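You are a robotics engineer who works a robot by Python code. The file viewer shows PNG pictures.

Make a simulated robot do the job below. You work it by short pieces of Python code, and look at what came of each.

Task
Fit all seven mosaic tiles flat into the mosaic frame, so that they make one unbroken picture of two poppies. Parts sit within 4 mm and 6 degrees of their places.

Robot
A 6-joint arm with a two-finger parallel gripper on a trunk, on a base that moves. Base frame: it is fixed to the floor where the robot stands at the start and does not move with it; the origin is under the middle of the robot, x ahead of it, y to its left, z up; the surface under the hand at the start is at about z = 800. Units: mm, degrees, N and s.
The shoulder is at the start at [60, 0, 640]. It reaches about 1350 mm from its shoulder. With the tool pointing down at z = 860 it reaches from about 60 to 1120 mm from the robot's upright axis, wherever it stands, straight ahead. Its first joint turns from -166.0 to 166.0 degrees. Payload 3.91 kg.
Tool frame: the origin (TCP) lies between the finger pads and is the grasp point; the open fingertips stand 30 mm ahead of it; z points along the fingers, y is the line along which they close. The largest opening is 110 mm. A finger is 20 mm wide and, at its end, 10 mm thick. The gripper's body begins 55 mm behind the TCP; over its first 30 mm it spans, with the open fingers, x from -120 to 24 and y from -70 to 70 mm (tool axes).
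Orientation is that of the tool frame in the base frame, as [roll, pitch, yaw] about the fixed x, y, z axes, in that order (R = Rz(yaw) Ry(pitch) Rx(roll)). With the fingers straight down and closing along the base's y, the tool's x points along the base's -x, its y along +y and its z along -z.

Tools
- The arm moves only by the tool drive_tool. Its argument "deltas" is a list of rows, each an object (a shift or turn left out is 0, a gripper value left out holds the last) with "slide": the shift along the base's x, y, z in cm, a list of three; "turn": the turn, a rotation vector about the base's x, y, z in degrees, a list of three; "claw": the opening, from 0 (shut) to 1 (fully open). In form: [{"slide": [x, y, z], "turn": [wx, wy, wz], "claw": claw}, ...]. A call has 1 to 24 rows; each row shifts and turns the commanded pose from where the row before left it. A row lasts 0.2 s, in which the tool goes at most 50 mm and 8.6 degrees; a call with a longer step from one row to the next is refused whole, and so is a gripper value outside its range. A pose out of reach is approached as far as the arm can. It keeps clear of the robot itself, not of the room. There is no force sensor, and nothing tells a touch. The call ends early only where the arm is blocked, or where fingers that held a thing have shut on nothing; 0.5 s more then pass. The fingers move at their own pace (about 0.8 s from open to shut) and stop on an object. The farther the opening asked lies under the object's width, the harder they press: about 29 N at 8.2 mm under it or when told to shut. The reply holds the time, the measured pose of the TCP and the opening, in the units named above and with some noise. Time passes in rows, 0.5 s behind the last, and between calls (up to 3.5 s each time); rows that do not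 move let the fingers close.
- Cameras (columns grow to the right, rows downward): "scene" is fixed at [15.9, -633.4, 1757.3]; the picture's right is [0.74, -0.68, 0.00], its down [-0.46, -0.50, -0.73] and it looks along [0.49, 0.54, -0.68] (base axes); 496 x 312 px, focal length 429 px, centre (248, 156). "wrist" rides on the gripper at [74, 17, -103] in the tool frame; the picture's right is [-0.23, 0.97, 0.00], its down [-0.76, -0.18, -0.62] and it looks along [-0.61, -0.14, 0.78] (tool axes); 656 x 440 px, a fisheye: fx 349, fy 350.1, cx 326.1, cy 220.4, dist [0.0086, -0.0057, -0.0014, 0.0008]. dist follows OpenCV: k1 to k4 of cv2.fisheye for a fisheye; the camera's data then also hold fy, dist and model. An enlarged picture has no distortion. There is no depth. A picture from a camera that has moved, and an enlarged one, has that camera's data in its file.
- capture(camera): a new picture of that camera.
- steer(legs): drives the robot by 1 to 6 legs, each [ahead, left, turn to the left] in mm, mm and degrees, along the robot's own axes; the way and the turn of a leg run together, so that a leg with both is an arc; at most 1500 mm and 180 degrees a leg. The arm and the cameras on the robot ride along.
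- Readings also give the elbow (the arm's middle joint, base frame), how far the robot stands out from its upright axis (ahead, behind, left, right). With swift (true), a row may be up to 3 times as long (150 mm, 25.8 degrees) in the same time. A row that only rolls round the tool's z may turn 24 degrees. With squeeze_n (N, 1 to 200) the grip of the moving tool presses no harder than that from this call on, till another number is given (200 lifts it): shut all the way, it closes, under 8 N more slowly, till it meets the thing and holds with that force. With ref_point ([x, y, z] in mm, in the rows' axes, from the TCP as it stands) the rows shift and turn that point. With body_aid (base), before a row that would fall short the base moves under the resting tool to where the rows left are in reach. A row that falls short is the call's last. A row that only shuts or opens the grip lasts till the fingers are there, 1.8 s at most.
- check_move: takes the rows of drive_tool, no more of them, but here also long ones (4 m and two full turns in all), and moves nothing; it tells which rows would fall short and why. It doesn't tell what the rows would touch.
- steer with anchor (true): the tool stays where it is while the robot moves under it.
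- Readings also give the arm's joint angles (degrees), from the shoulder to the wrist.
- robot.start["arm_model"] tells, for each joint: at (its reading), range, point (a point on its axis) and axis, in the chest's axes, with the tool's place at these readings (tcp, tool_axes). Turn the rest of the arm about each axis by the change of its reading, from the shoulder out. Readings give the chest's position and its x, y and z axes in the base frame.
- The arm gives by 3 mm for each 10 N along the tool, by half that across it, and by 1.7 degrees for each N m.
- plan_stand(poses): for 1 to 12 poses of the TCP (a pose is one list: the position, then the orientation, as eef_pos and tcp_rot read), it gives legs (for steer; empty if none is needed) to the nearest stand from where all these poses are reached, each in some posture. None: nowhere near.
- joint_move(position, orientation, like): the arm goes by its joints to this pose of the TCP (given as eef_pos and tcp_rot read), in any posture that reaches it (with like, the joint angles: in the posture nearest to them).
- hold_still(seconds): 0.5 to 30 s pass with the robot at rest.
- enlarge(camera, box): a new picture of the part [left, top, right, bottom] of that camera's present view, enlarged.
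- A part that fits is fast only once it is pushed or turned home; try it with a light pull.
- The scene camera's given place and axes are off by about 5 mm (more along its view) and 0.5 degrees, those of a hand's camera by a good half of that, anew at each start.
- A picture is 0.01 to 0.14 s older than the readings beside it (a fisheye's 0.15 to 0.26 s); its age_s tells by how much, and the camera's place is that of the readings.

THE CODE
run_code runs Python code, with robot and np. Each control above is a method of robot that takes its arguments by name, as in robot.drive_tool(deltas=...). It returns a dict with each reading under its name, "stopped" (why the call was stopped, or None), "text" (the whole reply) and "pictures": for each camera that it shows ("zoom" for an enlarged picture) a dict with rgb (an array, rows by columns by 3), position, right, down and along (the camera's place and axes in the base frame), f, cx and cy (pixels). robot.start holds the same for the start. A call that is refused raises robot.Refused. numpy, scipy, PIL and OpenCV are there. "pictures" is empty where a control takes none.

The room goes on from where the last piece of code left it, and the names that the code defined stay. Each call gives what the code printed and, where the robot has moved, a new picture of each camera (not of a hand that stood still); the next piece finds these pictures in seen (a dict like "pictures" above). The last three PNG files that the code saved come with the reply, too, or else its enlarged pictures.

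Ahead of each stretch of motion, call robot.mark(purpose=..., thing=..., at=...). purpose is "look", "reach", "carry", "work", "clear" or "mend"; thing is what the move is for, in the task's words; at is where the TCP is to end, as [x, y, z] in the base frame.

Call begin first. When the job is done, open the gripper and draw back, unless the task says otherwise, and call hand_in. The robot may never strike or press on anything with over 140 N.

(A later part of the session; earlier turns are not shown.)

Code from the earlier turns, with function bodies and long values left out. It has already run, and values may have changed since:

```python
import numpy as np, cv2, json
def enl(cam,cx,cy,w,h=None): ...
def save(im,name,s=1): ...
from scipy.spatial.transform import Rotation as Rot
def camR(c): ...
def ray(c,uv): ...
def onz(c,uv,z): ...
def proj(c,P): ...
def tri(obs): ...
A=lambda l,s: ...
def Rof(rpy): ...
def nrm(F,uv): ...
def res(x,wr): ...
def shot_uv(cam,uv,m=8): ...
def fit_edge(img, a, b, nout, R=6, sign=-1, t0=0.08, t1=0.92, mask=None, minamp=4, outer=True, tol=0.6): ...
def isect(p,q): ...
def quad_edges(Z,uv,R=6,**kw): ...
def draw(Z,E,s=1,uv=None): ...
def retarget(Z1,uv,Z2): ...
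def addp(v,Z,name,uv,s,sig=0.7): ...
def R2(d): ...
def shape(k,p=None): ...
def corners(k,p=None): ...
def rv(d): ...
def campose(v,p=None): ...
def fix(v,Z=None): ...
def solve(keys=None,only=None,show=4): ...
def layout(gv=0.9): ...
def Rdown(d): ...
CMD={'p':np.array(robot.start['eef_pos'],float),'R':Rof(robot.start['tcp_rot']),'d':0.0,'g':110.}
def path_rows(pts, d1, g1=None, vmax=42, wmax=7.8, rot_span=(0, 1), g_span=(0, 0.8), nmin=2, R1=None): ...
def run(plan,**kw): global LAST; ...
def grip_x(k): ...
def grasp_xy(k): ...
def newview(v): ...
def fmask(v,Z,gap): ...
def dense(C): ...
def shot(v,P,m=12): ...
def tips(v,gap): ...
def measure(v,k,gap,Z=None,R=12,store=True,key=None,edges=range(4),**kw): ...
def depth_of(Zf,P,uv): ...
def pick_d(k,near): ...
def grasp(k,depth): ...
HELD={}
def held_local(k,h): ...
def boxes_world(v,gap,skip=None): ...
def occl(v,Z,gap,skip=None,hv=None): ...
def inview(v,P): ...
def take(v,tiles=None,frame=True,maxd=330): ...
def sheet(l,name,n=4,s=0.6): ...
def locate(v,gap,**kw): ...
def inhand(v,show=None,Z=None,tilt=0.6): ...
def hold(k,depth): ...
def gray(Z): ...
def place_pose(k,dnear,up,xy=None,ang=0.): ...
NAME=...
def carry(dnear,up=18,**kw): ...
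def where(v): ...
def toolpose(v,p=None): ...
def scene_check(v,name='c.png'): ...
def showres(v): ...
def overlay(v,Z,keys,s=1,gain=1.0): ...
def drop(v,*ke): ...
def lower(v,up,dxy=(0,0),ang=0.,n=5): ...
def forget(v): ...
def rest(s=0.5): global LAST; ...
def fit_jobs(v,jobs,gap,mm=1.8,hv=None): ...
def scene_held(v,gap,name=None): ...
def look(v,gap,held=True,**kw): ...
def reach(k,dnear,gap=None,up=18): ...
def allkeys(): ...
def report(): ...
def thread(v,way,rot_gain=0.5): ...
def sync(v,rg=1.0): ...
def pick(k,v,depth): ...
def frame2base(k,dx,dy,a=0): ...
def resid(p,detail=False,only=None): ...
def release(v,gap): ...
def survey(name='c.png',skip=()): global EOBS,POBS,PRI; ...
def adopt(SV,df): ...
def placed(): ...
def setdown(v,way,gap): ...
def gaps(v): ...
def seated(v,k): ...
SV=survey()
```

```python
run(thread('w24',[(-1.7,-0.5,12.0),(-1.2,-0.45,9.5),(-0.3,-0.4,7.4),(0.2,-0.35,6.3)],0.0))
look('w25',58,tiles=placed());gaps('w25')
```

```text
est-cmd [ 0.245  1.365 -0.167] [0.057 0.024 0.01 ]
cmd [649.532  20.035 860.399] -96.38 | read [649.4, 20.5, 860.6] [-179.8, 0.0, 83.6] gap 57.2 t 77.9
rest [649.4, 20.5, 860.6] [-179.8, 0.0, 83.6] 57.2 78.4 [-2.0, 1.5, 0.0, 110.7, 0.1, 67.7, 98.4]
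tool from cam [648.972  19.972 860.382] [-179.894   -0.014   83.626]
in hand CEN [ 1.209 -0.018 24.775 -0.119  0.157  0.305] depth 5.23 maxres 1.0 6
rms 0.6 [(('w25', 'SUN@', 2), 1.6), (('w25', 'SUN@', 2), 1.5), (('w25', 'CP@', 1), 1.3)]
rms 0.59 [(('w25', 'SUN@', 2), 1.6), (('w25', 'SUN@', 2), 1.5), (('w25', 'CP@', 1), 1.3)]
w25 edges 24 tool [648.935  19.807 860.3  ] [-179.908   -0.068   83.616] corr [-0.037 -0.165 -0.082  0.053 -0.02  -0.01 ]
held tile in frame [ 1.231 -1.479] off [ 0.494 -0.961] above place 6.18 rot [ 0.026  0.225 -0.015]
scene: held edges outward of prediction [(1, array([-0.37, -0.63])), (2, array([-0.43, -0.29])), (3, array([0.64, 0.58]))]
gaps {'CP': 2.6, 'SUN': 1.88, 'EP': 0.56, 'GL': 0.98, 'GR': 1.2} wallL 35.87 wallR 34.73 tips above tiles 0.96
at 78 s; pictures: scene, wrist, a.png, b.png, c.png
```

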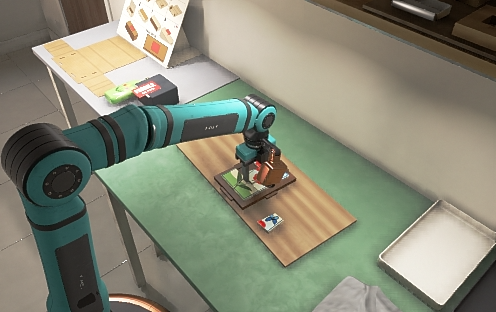

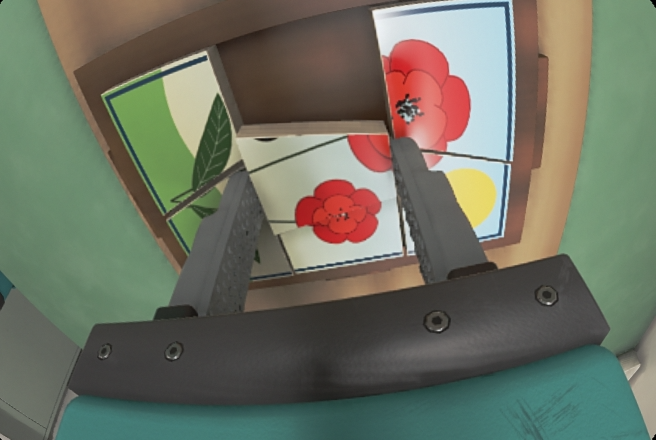

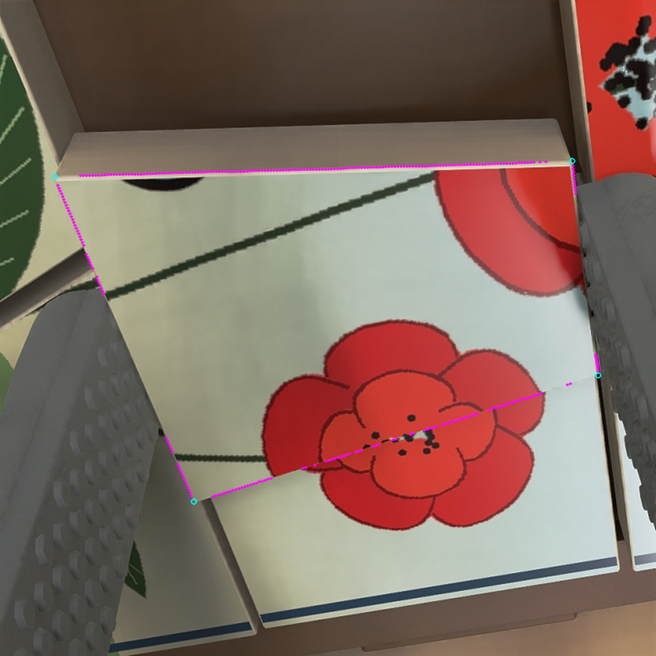

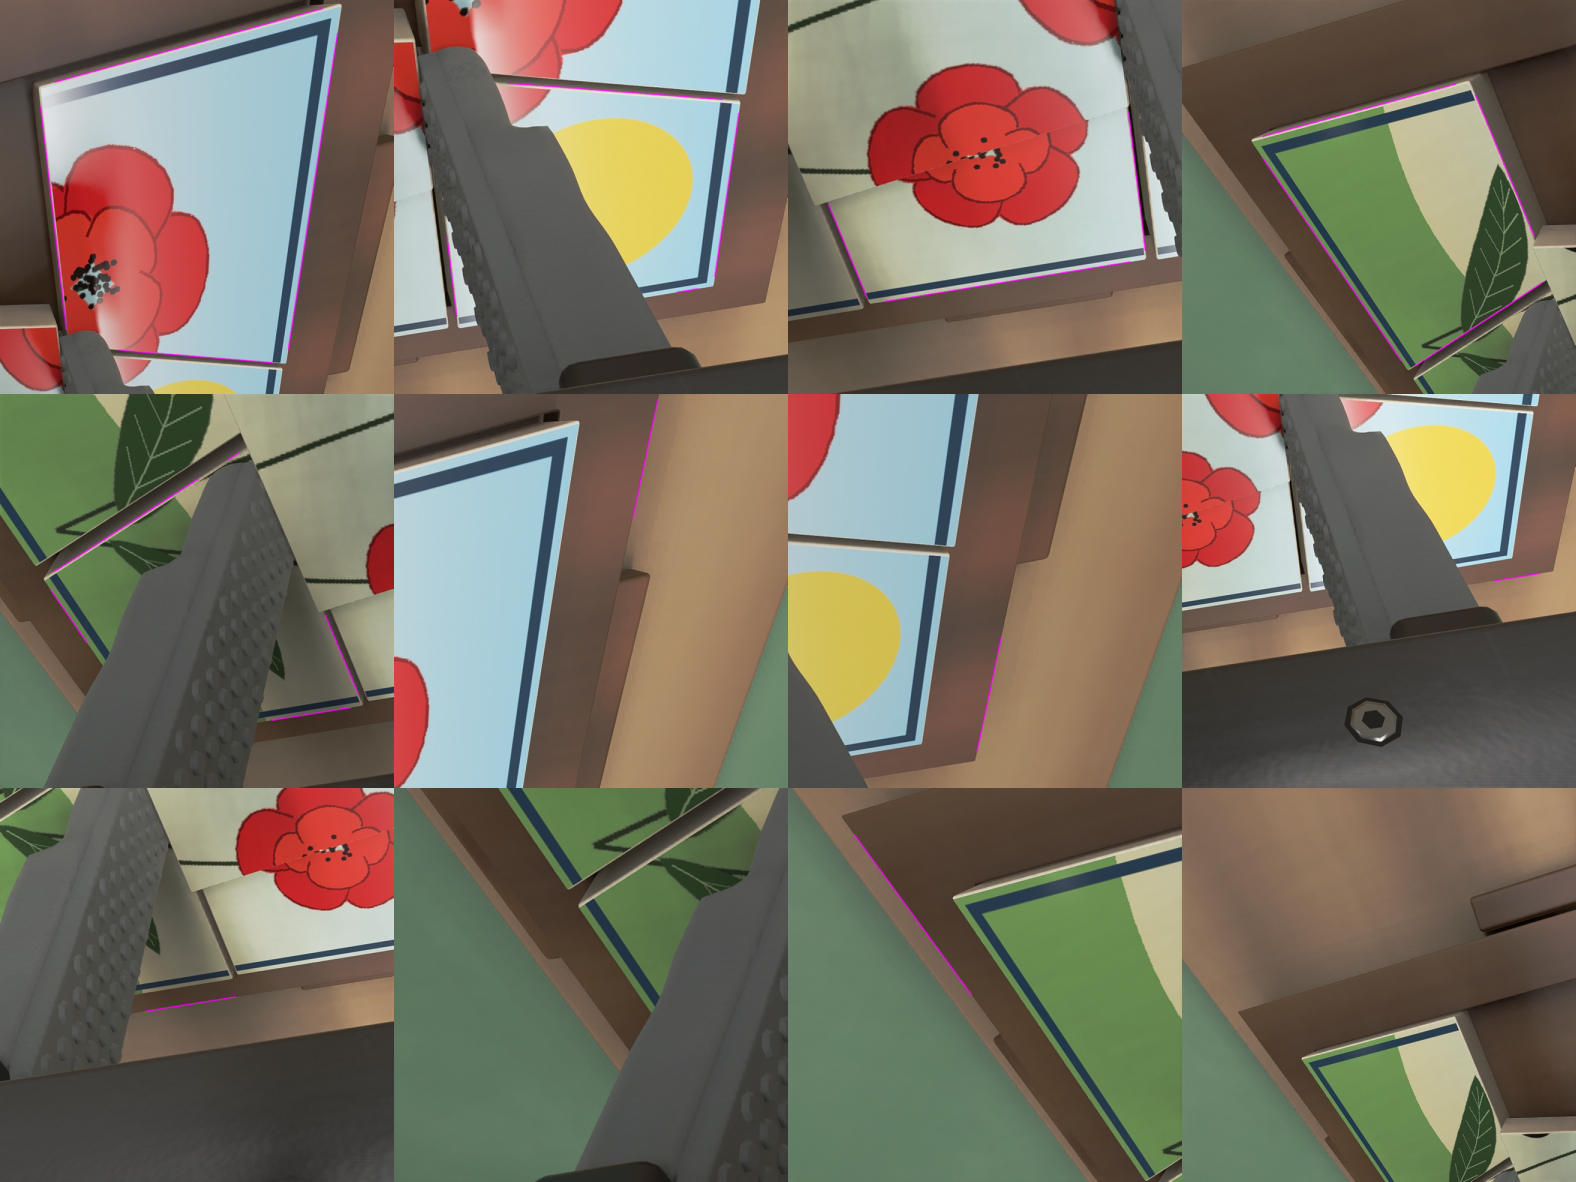

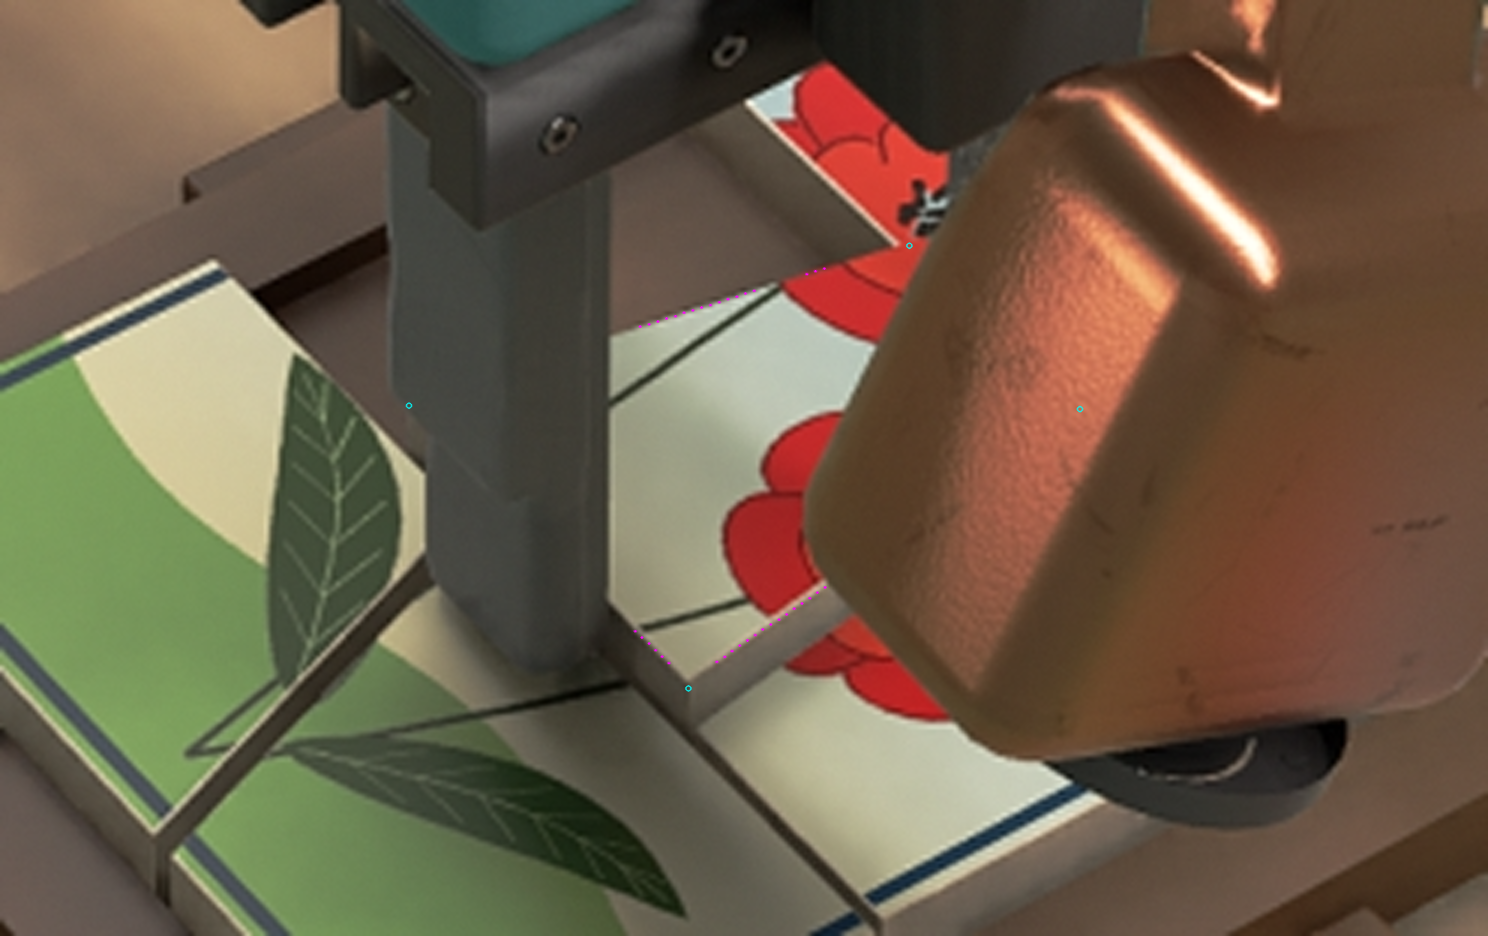

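```python
release('w25',66);seated('w26','CEN')
```

```text
est-cmd [-0.597 -0.229 -0.099] [-0.007  0.015 -0.008]
cmd [648.935  19.807 860.3  ] -96.38 | read [649.7, 20.6, 860.4] [-179.8, 0.1, 83.6] gap 66.4 t 79.3
rest [649.7, 20.5, 860.3] [-179.8, 0.1, 83.6] 66.4 79.8 [-2.0, 1.6, 0.0, 110.6, 0.1, 67.8, 98.4]
tool from cam [649.343  19.925 860.072] [-179.867    0.042   83.626]
rms 0.66 [(('w26', 'EP@', 3), 2.2), (('w26', 'EP@', 3), 2.2), (('w26', 'SUN@', 2), 1.2)]
rms 0.66 [(('w26', 'EP@', 3), 2.2), (('w26', 'EP@', 3), 2.2), (('w26', 'SUN@', 2), 1.2)]
w26 edges 25 tool [649.311  19.845 860.027] [-179.861   -0.064   83.62 ] corr [-0.032 -0.08  -0.044  0.106 -0.005 -0.006]
rms 6.44 [(('w26', 'CEN@', 1), -13.2), (('w26', 'CEN@', 1), -12.4), (('w26', 'CEN@', 2), 1.4), (('w26', 'CEN@', 3), -1.1)]
rms 0.99 [(('w26', 'CEN@', 3), 2.1), (('w26', 'CEN@', 2), 1.3), (('w26', 'CEN@', 1), 1.0), (('w26', 'CEN@', 0), 0.7)]
CP off [0.257 0.198] ang 0.11
SUN off [ 0.33 -0.28] ang 0.29
CEN off [ 0.12 -0.94] ang 0.08
EP off [-0.1  -0.63] ang -0.07
GL off [-0.82 -0.54] ang -0.13
GR off [ 1.102 -0.788] ang 0.02
frame [650.627  22.095 -96.674 121.168 169.259 151.903 199.895 821.586   4.852] zp [829.343] zt [821.366] ws [ 0.46   1.126  6.545 -0.271 -0.066  0.056]
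at 80 s; pictures: scene, wrist, a.png, c.png
```

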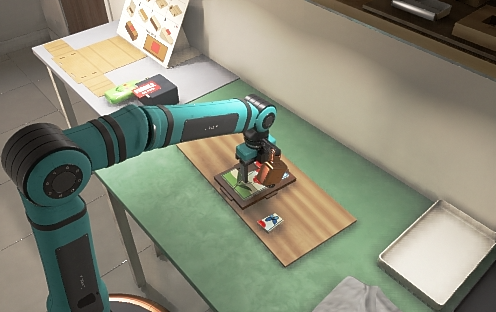

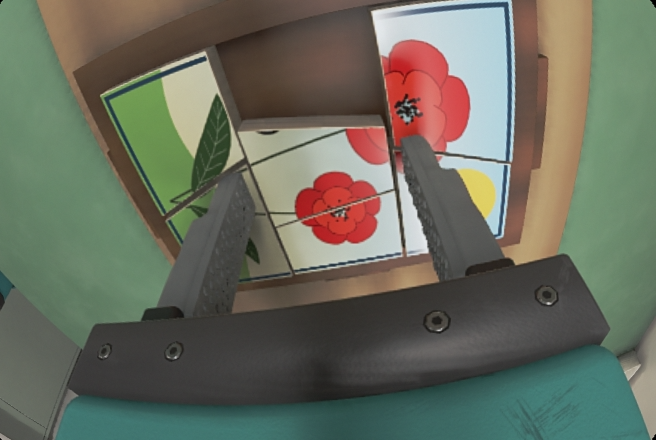

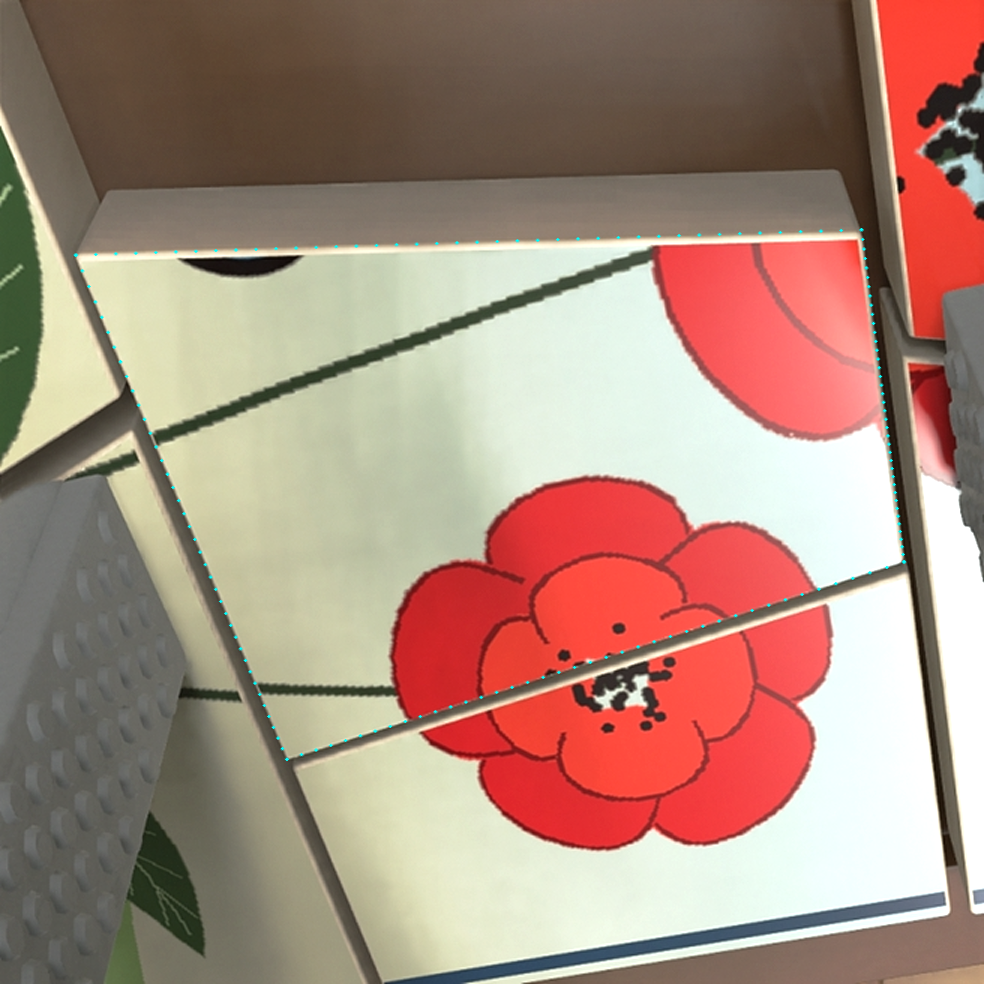

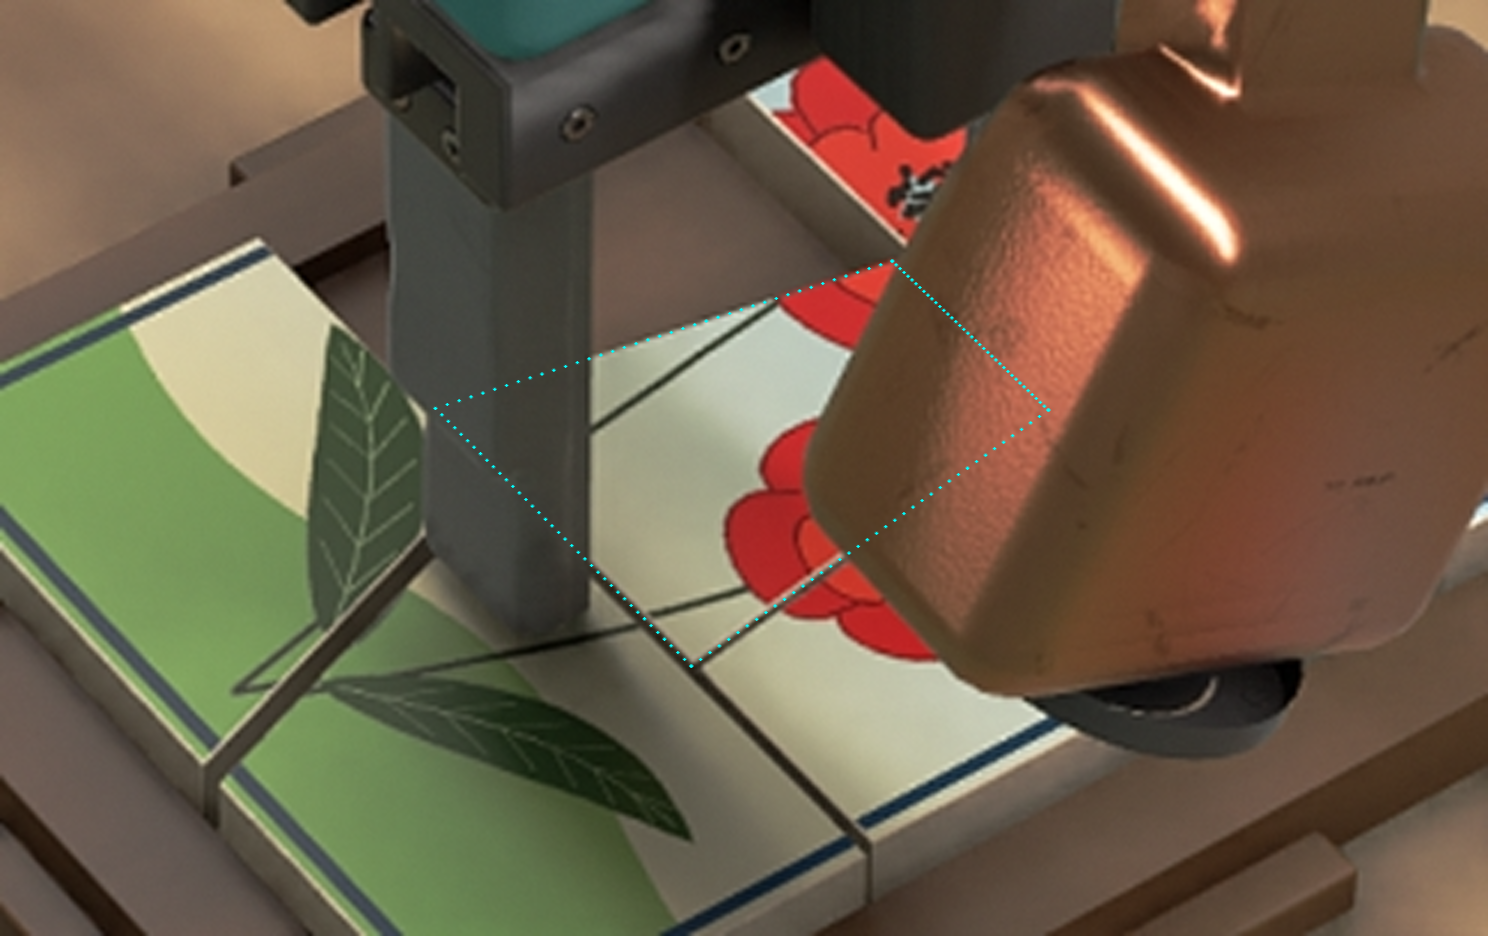

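```python
sync('w26',0.5)
reach('BF',-90,gap=72)
look('w27',72,False,tiles=['BF'],frame=False);showres('w27')
```

```text
est-cmd [ 0.376  0.038 -0.272] [0.001 0.048 0.004]
8 every row is in reach
cmd [ 567.228 -131.915  869.366] -89.6 | read [566.4, -132.4, 870.0] [179.7, 0.2, 90.0] gap 72.1 t 81.8
rest [566.4, -132.3, 869.8] [179.7, 0.2, 89.9] 72.1 82.3 [14.6, -5.0, 0.0, 116.5, 0.0, 68.0, 75.4]
tool from cam [ 567.136 -132.751  869.924] [179.702   0.22   90.026]
rms 0.3 [(('w27', 'BF', 1), 0.5), (('w27', 'BF', 2), -0.4), (('w27', 'BF', 0), -0.3)]
rms 0.3 [(('w27', 'BF', 1), 0.5), (('w27', 'BF', 2), -0.4), (('w27', 'BF', 0), -0.3)]
w27 edges 4 tool [ 567.514 -132.474  869.814] [179.693   0.23   90.08 ] corr [ 0.378  0.278 -0.11  -0.011 -0.009  0.054]
[('BF', 0, -0.3), ('BF', 0, 0.0), ('BF', 1, 0.1), ('BF', 1, 0.5), ('BF', 2, -0.4), ('BF', 2, 0.2), ('BF', 3, 0.2), ('BF', 3, 0.3)]
at 82 s; pictures: scene, wrist, b.png
```

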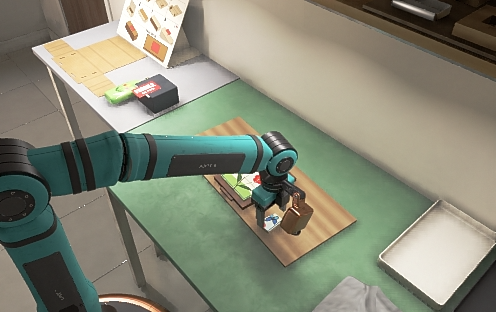

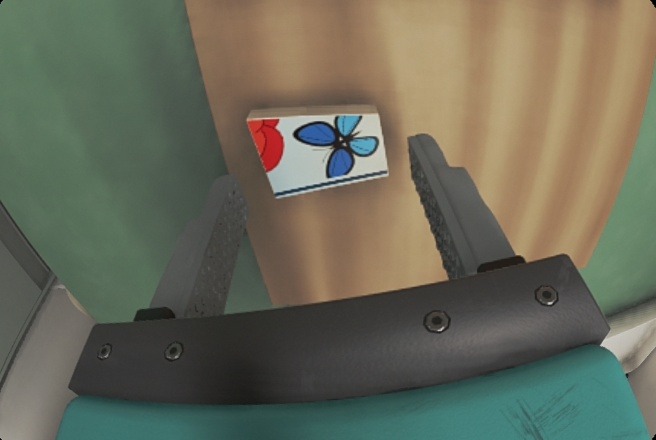

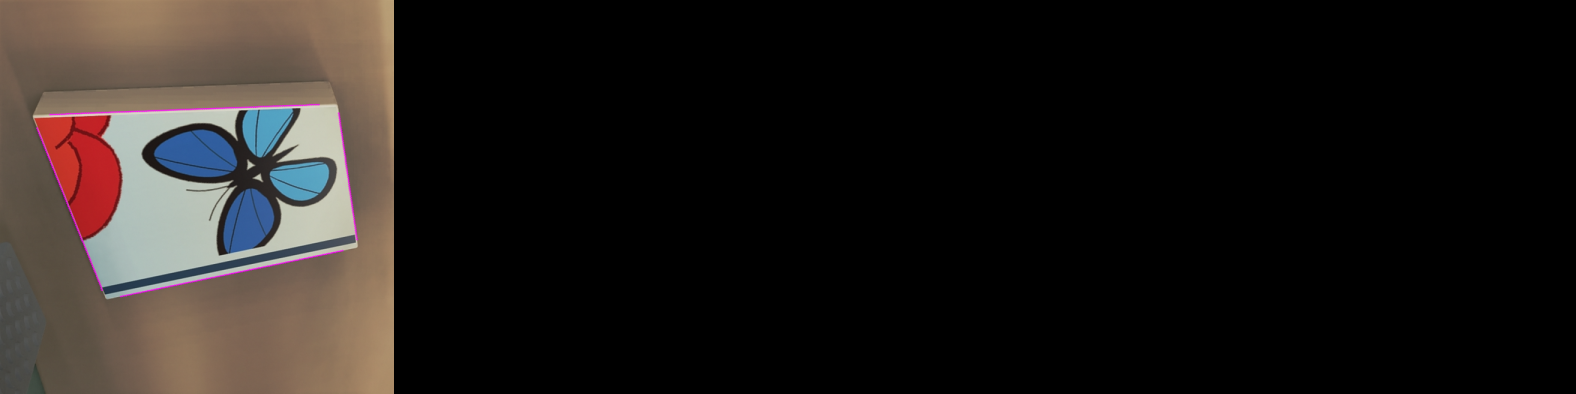

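```python
pick('BF','w27',4.3)
p,d=place_pose('BF',83,16.5,layout()['BF']+[-1.5,-0.2])
rows,end=path_rows([CMD['p']+[0,0,85],p+[0,0,45],p],d,wmax=99,nmin=24)
w=np.array([0,0.3,0.75]+[1]*19+[0.65,0.25]);a=np.r_[0,np.cumsum(w)]/w.sum();dd=d-CMD['d']
ex=Rot.from_matrix(end['R']@(rv([0,0,dd])@CMD['R']).T).as_rotvec(degrees=True)
Rs=[rv(ex*x)@rv([0,0,dd*x])@CMD['R'] for x in a]
for i,r_ in enumerate(rows): r_['turn']=Rot.from_matrix(Rs[i+1]@Rs[i].T).as_rotvec(degrees=True).tolist()
ck=robot.check_move(deltas=rows)['text'];print(len(rows),dd,max(np.linalg.norm(r_['turn']) for r_ in rows),ck);assert 'every row' in ck and 30-HELD['h'][2]>3
robot.mark(purpose='carry',thing=NAME['BF'],at=[float(p[0]),float(p[1]),float(p[2]-10.5)])
run((rows,end))
look('w28',58,tiles=placed());showres('w28');gaps('w28')
```

```text
est-cmd [ 0.286 -0.559  0.448] [-0.229 -0.308 -0.314]
cmd [ 567.228 -131.915  847.066] -89.6 | read [567.4, -130.0, 846.7] [180.0, 0.0, 90.5] gap 57.2 t 84.5
tool from cam [ 568.069 -131.002  845.948] [-179.989    0.032   90.511]
in hand BF [-1.057 -0.018 25.178  0.06   0.131  0.128] depth 4.82 maxres 0.4 5
24 173.05931574858812 8.260587863894441 every row is in reach
cmd [654.603  62.385 871.021] 83.45 | read [655.1, 63.3, 870.2] [179.9, -0.2, -96.8] gap 57.2 t 89.9
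rest [655.3, 63.2, 870.2] [179.9, -0.2, -96.8] 57.2 90.4 [-6.1, 2.1, 0.0, 108.9, -0.2, 69.0, -77.1]
tool from cam [655.263  62.965 870.506] [179.967  -0.179 -96.739]
in hand BF [-1.006 -0.013 25.136  0.062  0.294  0.132] depth 4.86 maxres 0.5 5
rms 0.65 [(('w28', 'CEN@', 3), 1.7), (('w28', 'CP@', 2), 1.5), (('w28', 'CP@', 1), 1.5)]
rms 0.66 [(('w28', 'CEN@', 3), 1.8), (('w28', 'CP@', 2), 1.5), (('w28', 'CP@', 2), 1.5)]
w28 edges 22 tool [655.318  62.707 870.495] [179.99   -0.15  -96.726] corr [ 0.055 -0.258 -0.011  0.026 -0.026  0.014]
held tile in frame [-41.822  -0.051] off [-1.787  0.466] above place 16.01 rot [ 0.053 -0.444 -0.184]
scene: held edges outward of prediction [(1, array([0.08, 0.2 ])), (3, array([0.17, 0.21]))]
[('CP@', 0, -0.3), ('CP@', 0, -0.0), ('CP@', 1, 0.1), ('CP@', 1, 1.5), ('CP@', 2, 1.5), ('CP@', 2, 1.5), ('SUN@', 0, 0.4), ('SUN@', 0, 0.2), ('SUN@', 1, -0.1), ('SUN@', 1, -0.8), ('SUN@', 2, 1.0), ('SUN@', 2, 1.0), ('SUN@', 3, 0.4), ('SUN@', 3, 0.2), ('CEN@', 0, 0.6), ('CEN@', 0, 0.7), ('CEN@', 1, 1.2), ('CEN@', 1, 0.3), ('CEN@', 2, -0.1), ('CEN@', 2, -0.8), ('CEN@', 3, 0.1), ('CEN@', 3, 1.8), ('GL@', 0, 0.1), ('GL@', 0, 0.4), ('GL@', 1, 0.8), ('GL@', 1, 0.9), ('GL@', 2, 0.5), ('GL@', 2, 0.2), ('GL@', 3, 0.0), ('GL@', 3, 0.1), ('GR@', 0, 0.3), ('GR@', 0, -0.1), ('GR@', 2, 0.4), ('GR@', 2, 0.3), ('GR@', 3, 0.2), ('GR@', 3, -0.1), ('FO', 0, 0.2), ('FO', 0, 0.1), ('FO', 0, 0.2), ('FO', 0, 0.3), ('FO', 2, -0.3), ('FO', 2, -0.5), ('FO', 3, 0.5), ('FO', 3, 0.3)]
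gaps {'CP': 1.07, 'CEN': 2.84, 'GL': 2.42} wallL -0.8 wallR 76.92 tips above tiles 11.15
at 90 s; pictures: scene, wrist, a.png, b.png, c.png
```

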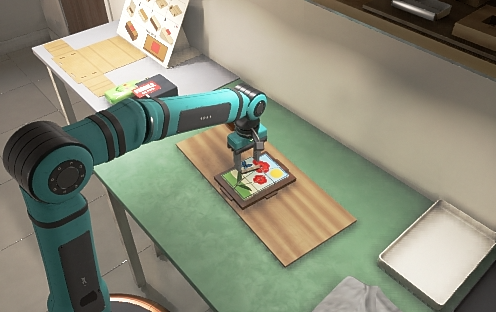

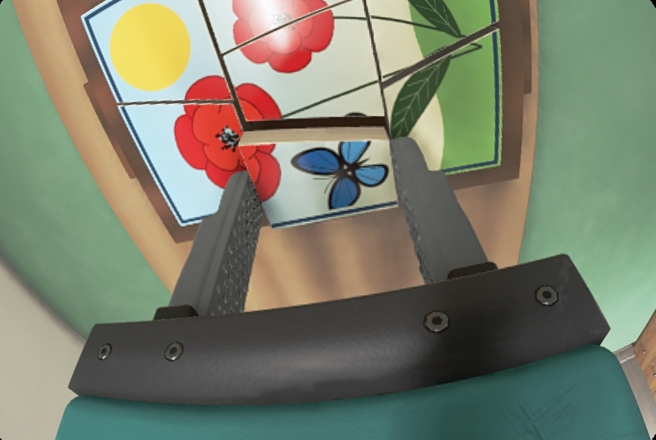

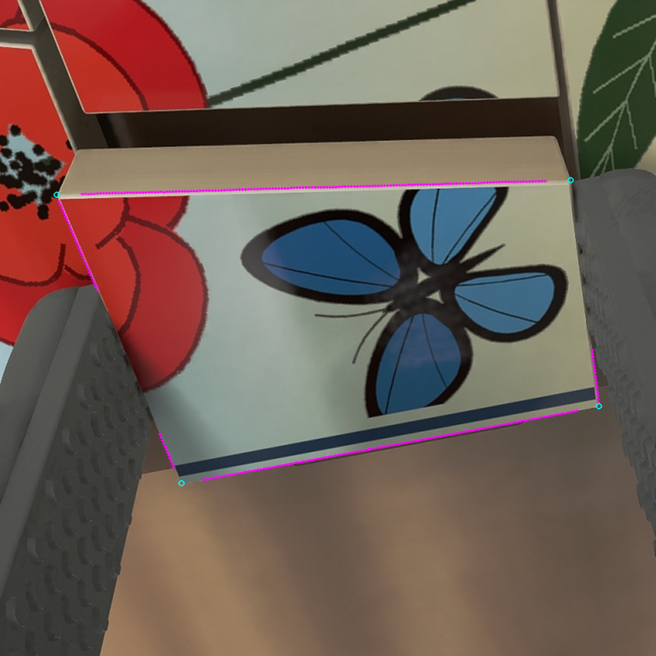

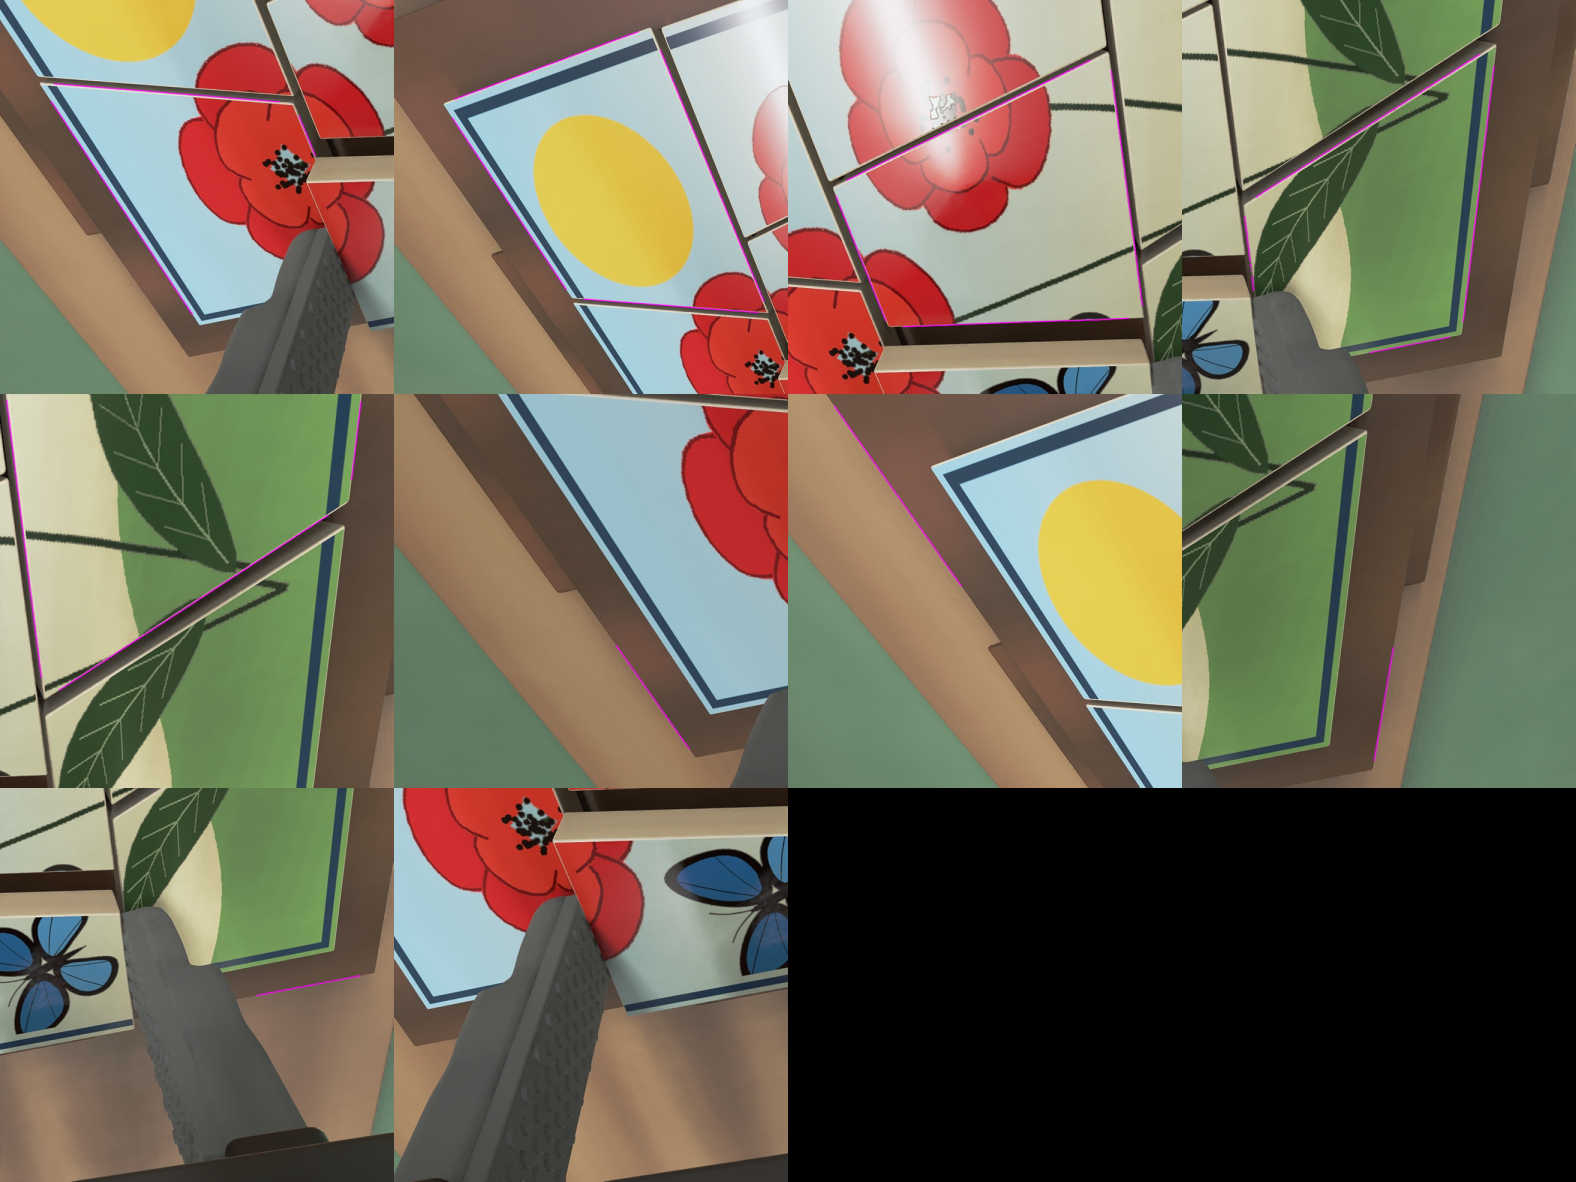

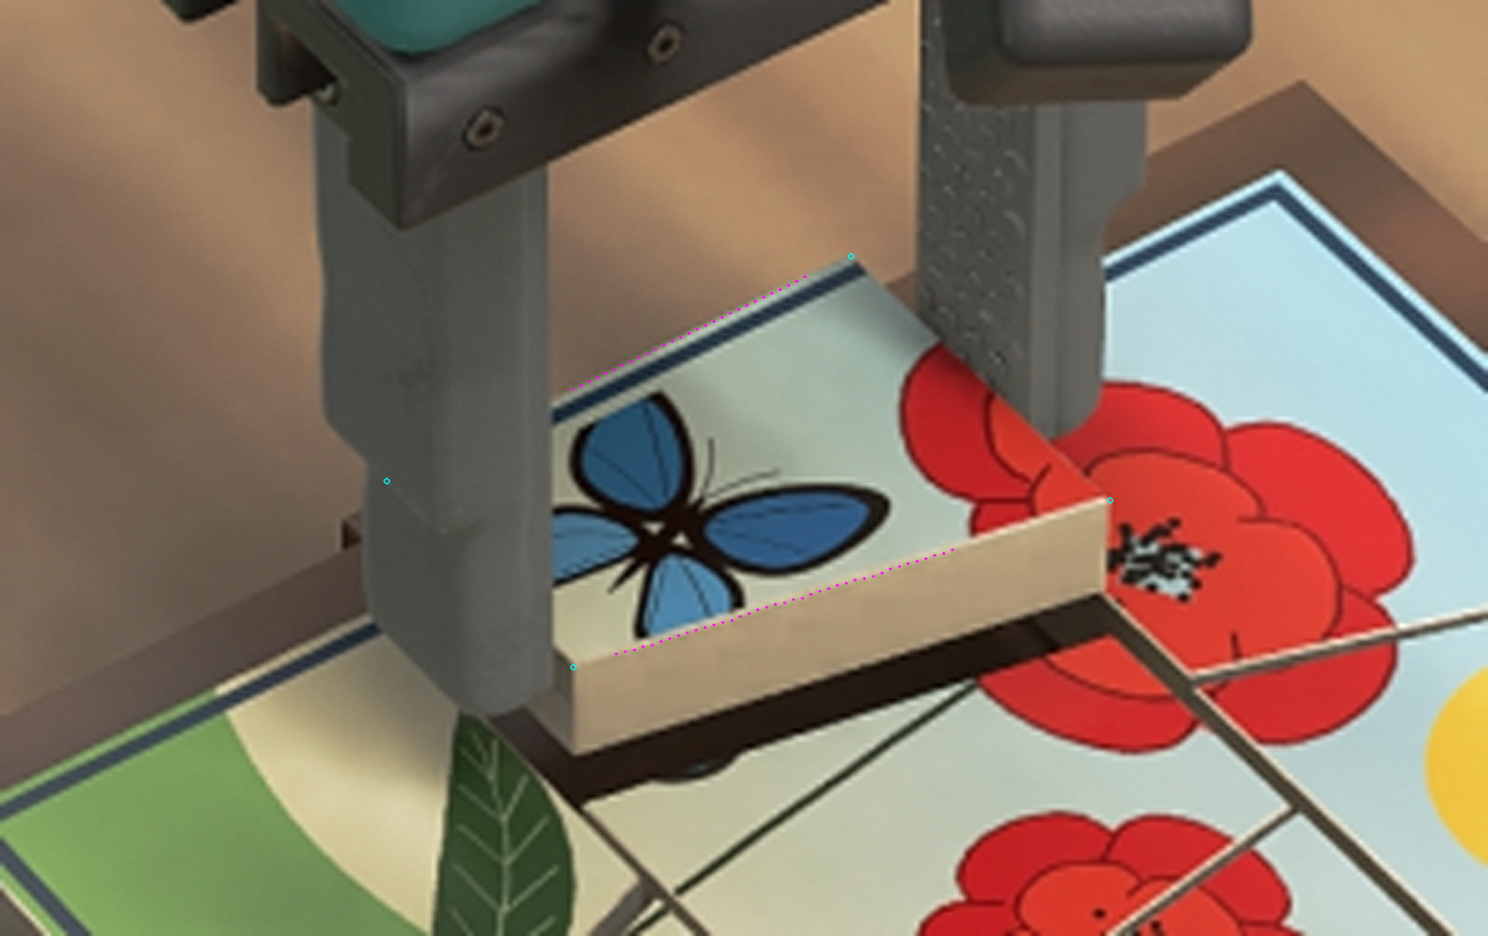

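```python
run(thread('w28',[(-1.6,0.05,14.2),(-1.4,0.0,11.8),(-0.7,0.0,9.3),(-0.1,0.0,7.3),(0.0,0.0,6.1)]))
look('w29',58,tiles=placed());gaps('w29')
```

```text
est-cmd [ 0.714  0.322 -0.526] [-0.148  0.027 -0.18 ]
cmd [654.638  60.922 860.579] 83.37 | read [653.3, 63.9, 861.8] [179.9, -0.2, -96.8] gap 57.2 t 91.7
rest [653.2, 63.8, 861.6] [179.9, -0.2, -96.8] 57.2 92.2 [-6.1, 2.2, 0.0, 109.7, -0.2, 68.0, -77.1]
tool from cam [653.147  63.32  861.055] [179.912  -0.167 -96.791]
in hand BF [-0.663 -0.144 24.657 -0.36   0.477 -0.146] depth 5.34 maxres 0.9 5
rms 0.72 [(('w29', 'CEN@', 3), 2.1), (('w29', 'CP@', 2), 2.0), (('w29', 'CP@', 2), 1.5)]
rms 0.67 [(('w29', 'CP@', 2), 1.8), (('w29', 'CP@', 2), 1.5), (('w29', 'CP@', 1), 1.3)]
w29 edges 24 tool [653.867  62.308 861.573] [179.966  -0.187 -96.738] corr [ 0.72  -1.011  0.517 -0.026 -0.051  0.053]
held tile in frame [-40.9    -1.326] off [-0.864 -0.808] above place 7.57 rot [-0.394 -0.663  0.082]
scene: held edges outward of prediction [(1, array([0.38, 0.28])), (3, array([0.21, 0.15]))]
gaps {'CP': 2.43, 'CEN': 1.82, 'GL': 1.08} wallL 0.27 wallR 76.12 tips above tiles 2.23
at 92 s; pictures: scene, wrist, a.png, b.png, c.png
```

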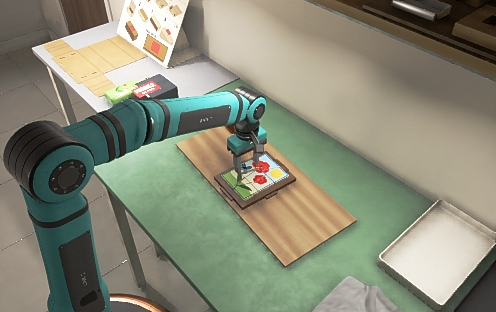

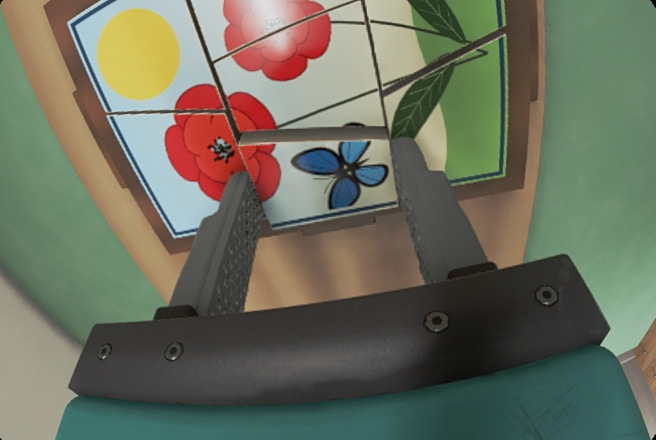

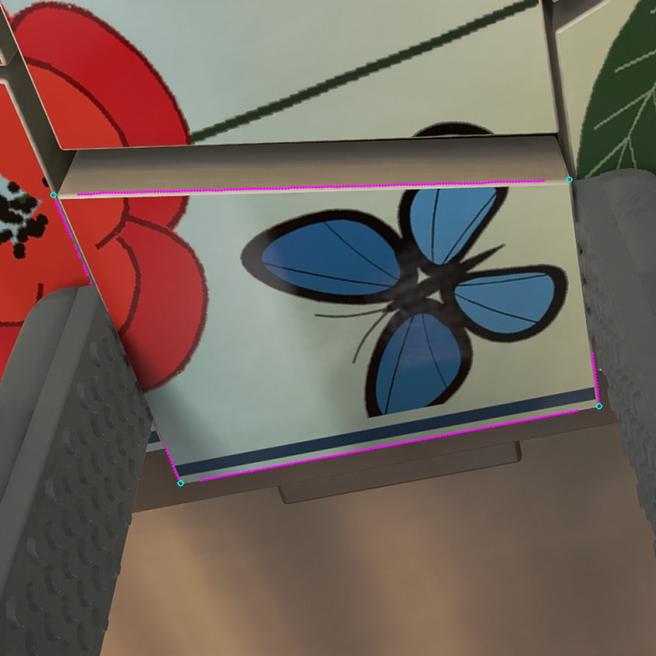

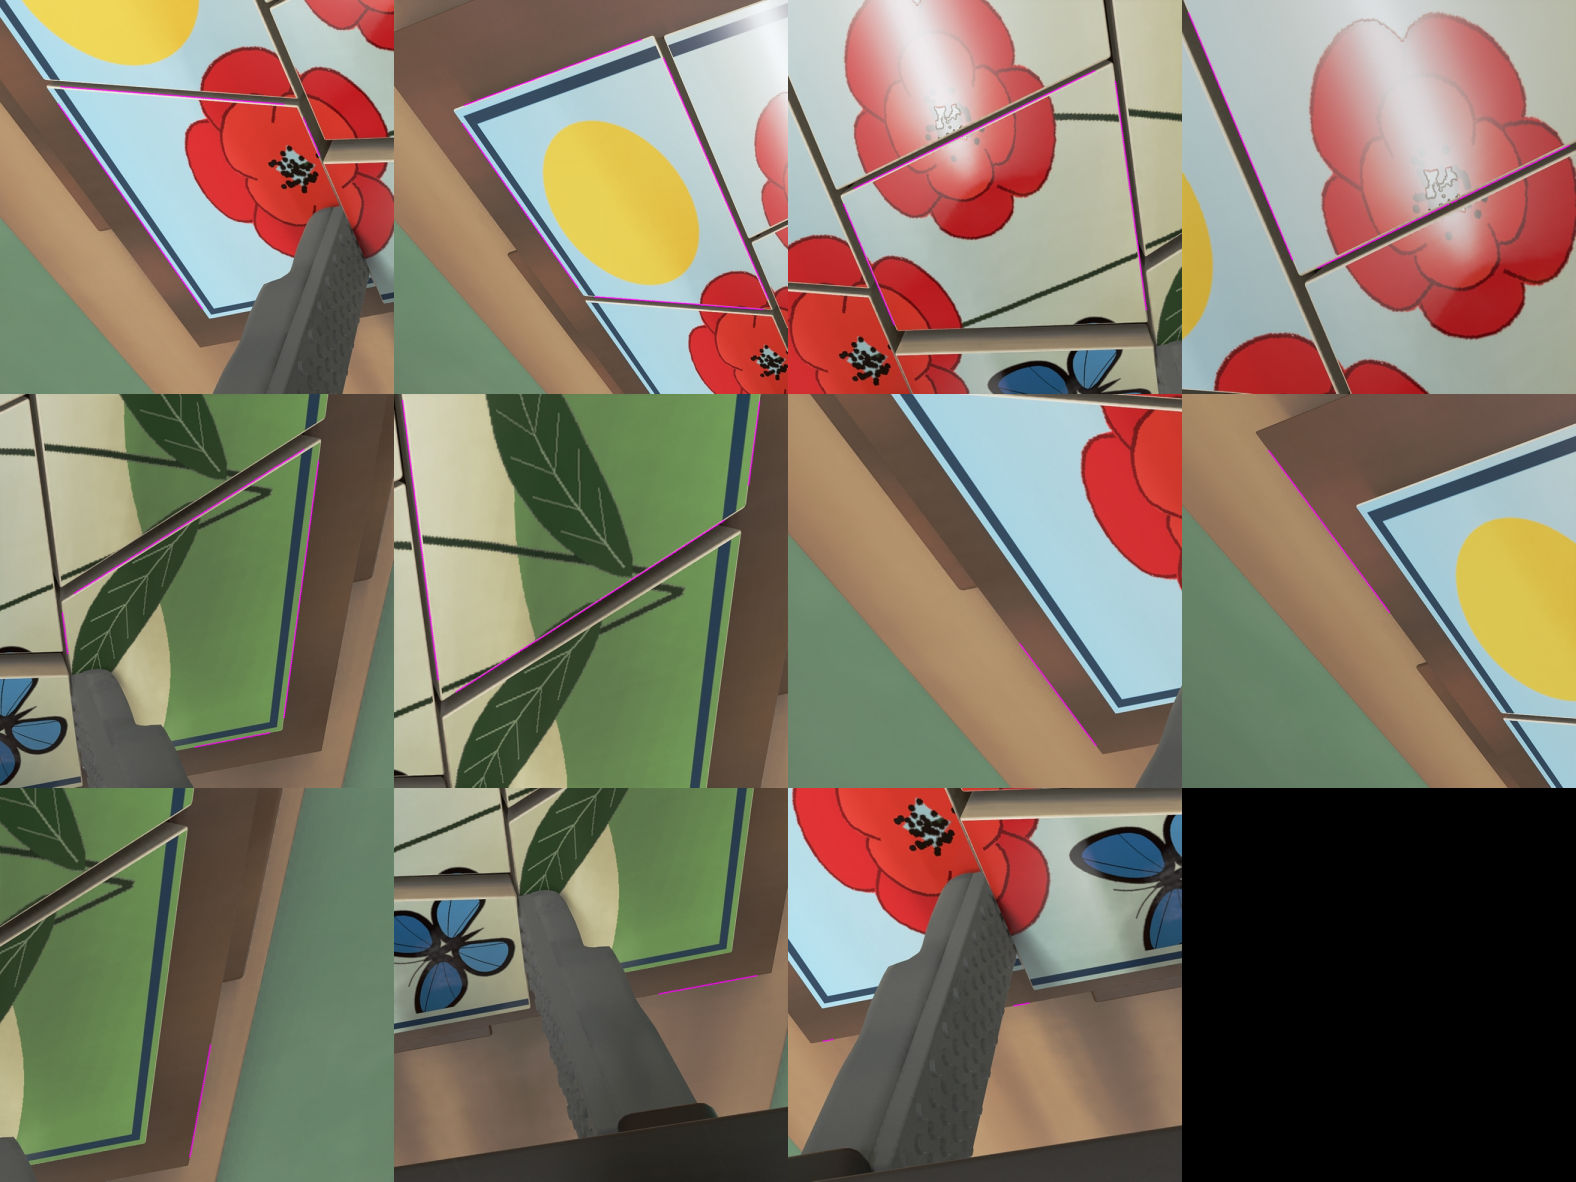

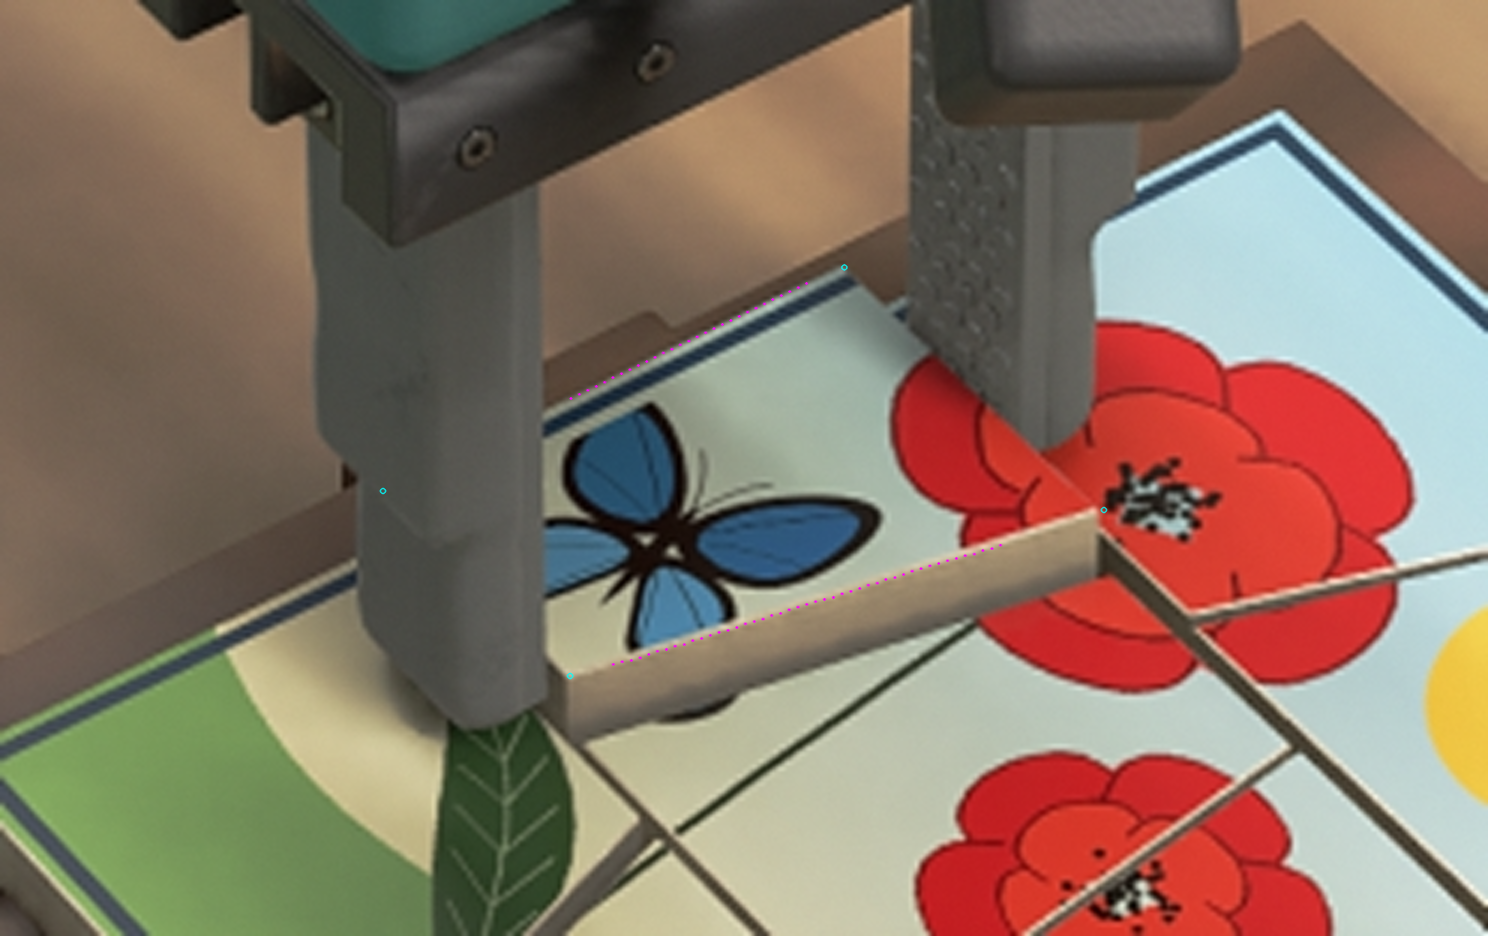

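```python
HB=np.array([-1.03,-0.015,25.16,0.06,0.2,0.13]);HELD['h']=HB.copy();where('w29');gaps('w29')
run(thread('w29',[(0.0,-0.6,6.5),(0.3,-0.4,6.0)],0.0))
look('w30',58,False,tiles=placed());where('w30');gaps('w30');scene_held('w30',58,'c.png')
```

```text
held tile in frame [-41.266  -1.455] off [-1.23  -0.937] above place 7.07 rot [ 0.026 -0.387 -0.194]
gaps {'CP': 2.47, 'CEN': 2.0, 'GL': 1.01} wallL -0.24 wallR 76.35 tips above tiles 2.23
est-cmd [-0.771  1.387  0.994] [-0.108  0.042 -0.104]
cmd [654.201  60.647 860.503] 83.26 | read [655.5, 61.6, 860.7] [179.9, -0.2, -96.8] gap 57.2 t 92.8
rest [655.6, 61.5, 860.7] [179.9, -0.2, -96.8] 57.2 93.3 [-5.9, 2.4, 0.0, 109.7, -0.2, 67.9, -77.3]
tool from cam [655.087  60.343 860.419] [179.895  -0.143 -96.794]
rms 3.66 [(('w30', 'EP@', 3), -17.9), (('w30', 'EP@', 3), -17.4), (('w30', 'CP@', 2), 1.5)]
rms 0.61 [(('w30', 'CP@', 2), 1.5), (('w30', 'CP@', 1), 1.5), (('w30', 'SUN@', 2), 1.1)]
w30 edges 24 tool [655.612  60.199 860.17 ] [179.985  -0.159 -96.732] corr [ 0.525 -0.144 -0.249 -0.027 -0.087  0.063]
held tile in frame [-39.386   0.532] off [0.65 1.05] above place 5.66 rot [ 0.045 -0.359 -0.188]
gaps {'CP': 0.48, 'CEN': 0.56, 'GL': 3.01} wallL 1.64 wallR 74.48 tips above tiles 0.83
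scene: held edges outward of prediction [(1, array([0.1 , 0.15])), (3, array([0.13, 0.15]))]
at 93 s; pictures: scene, wrist, b.png, c.png
```

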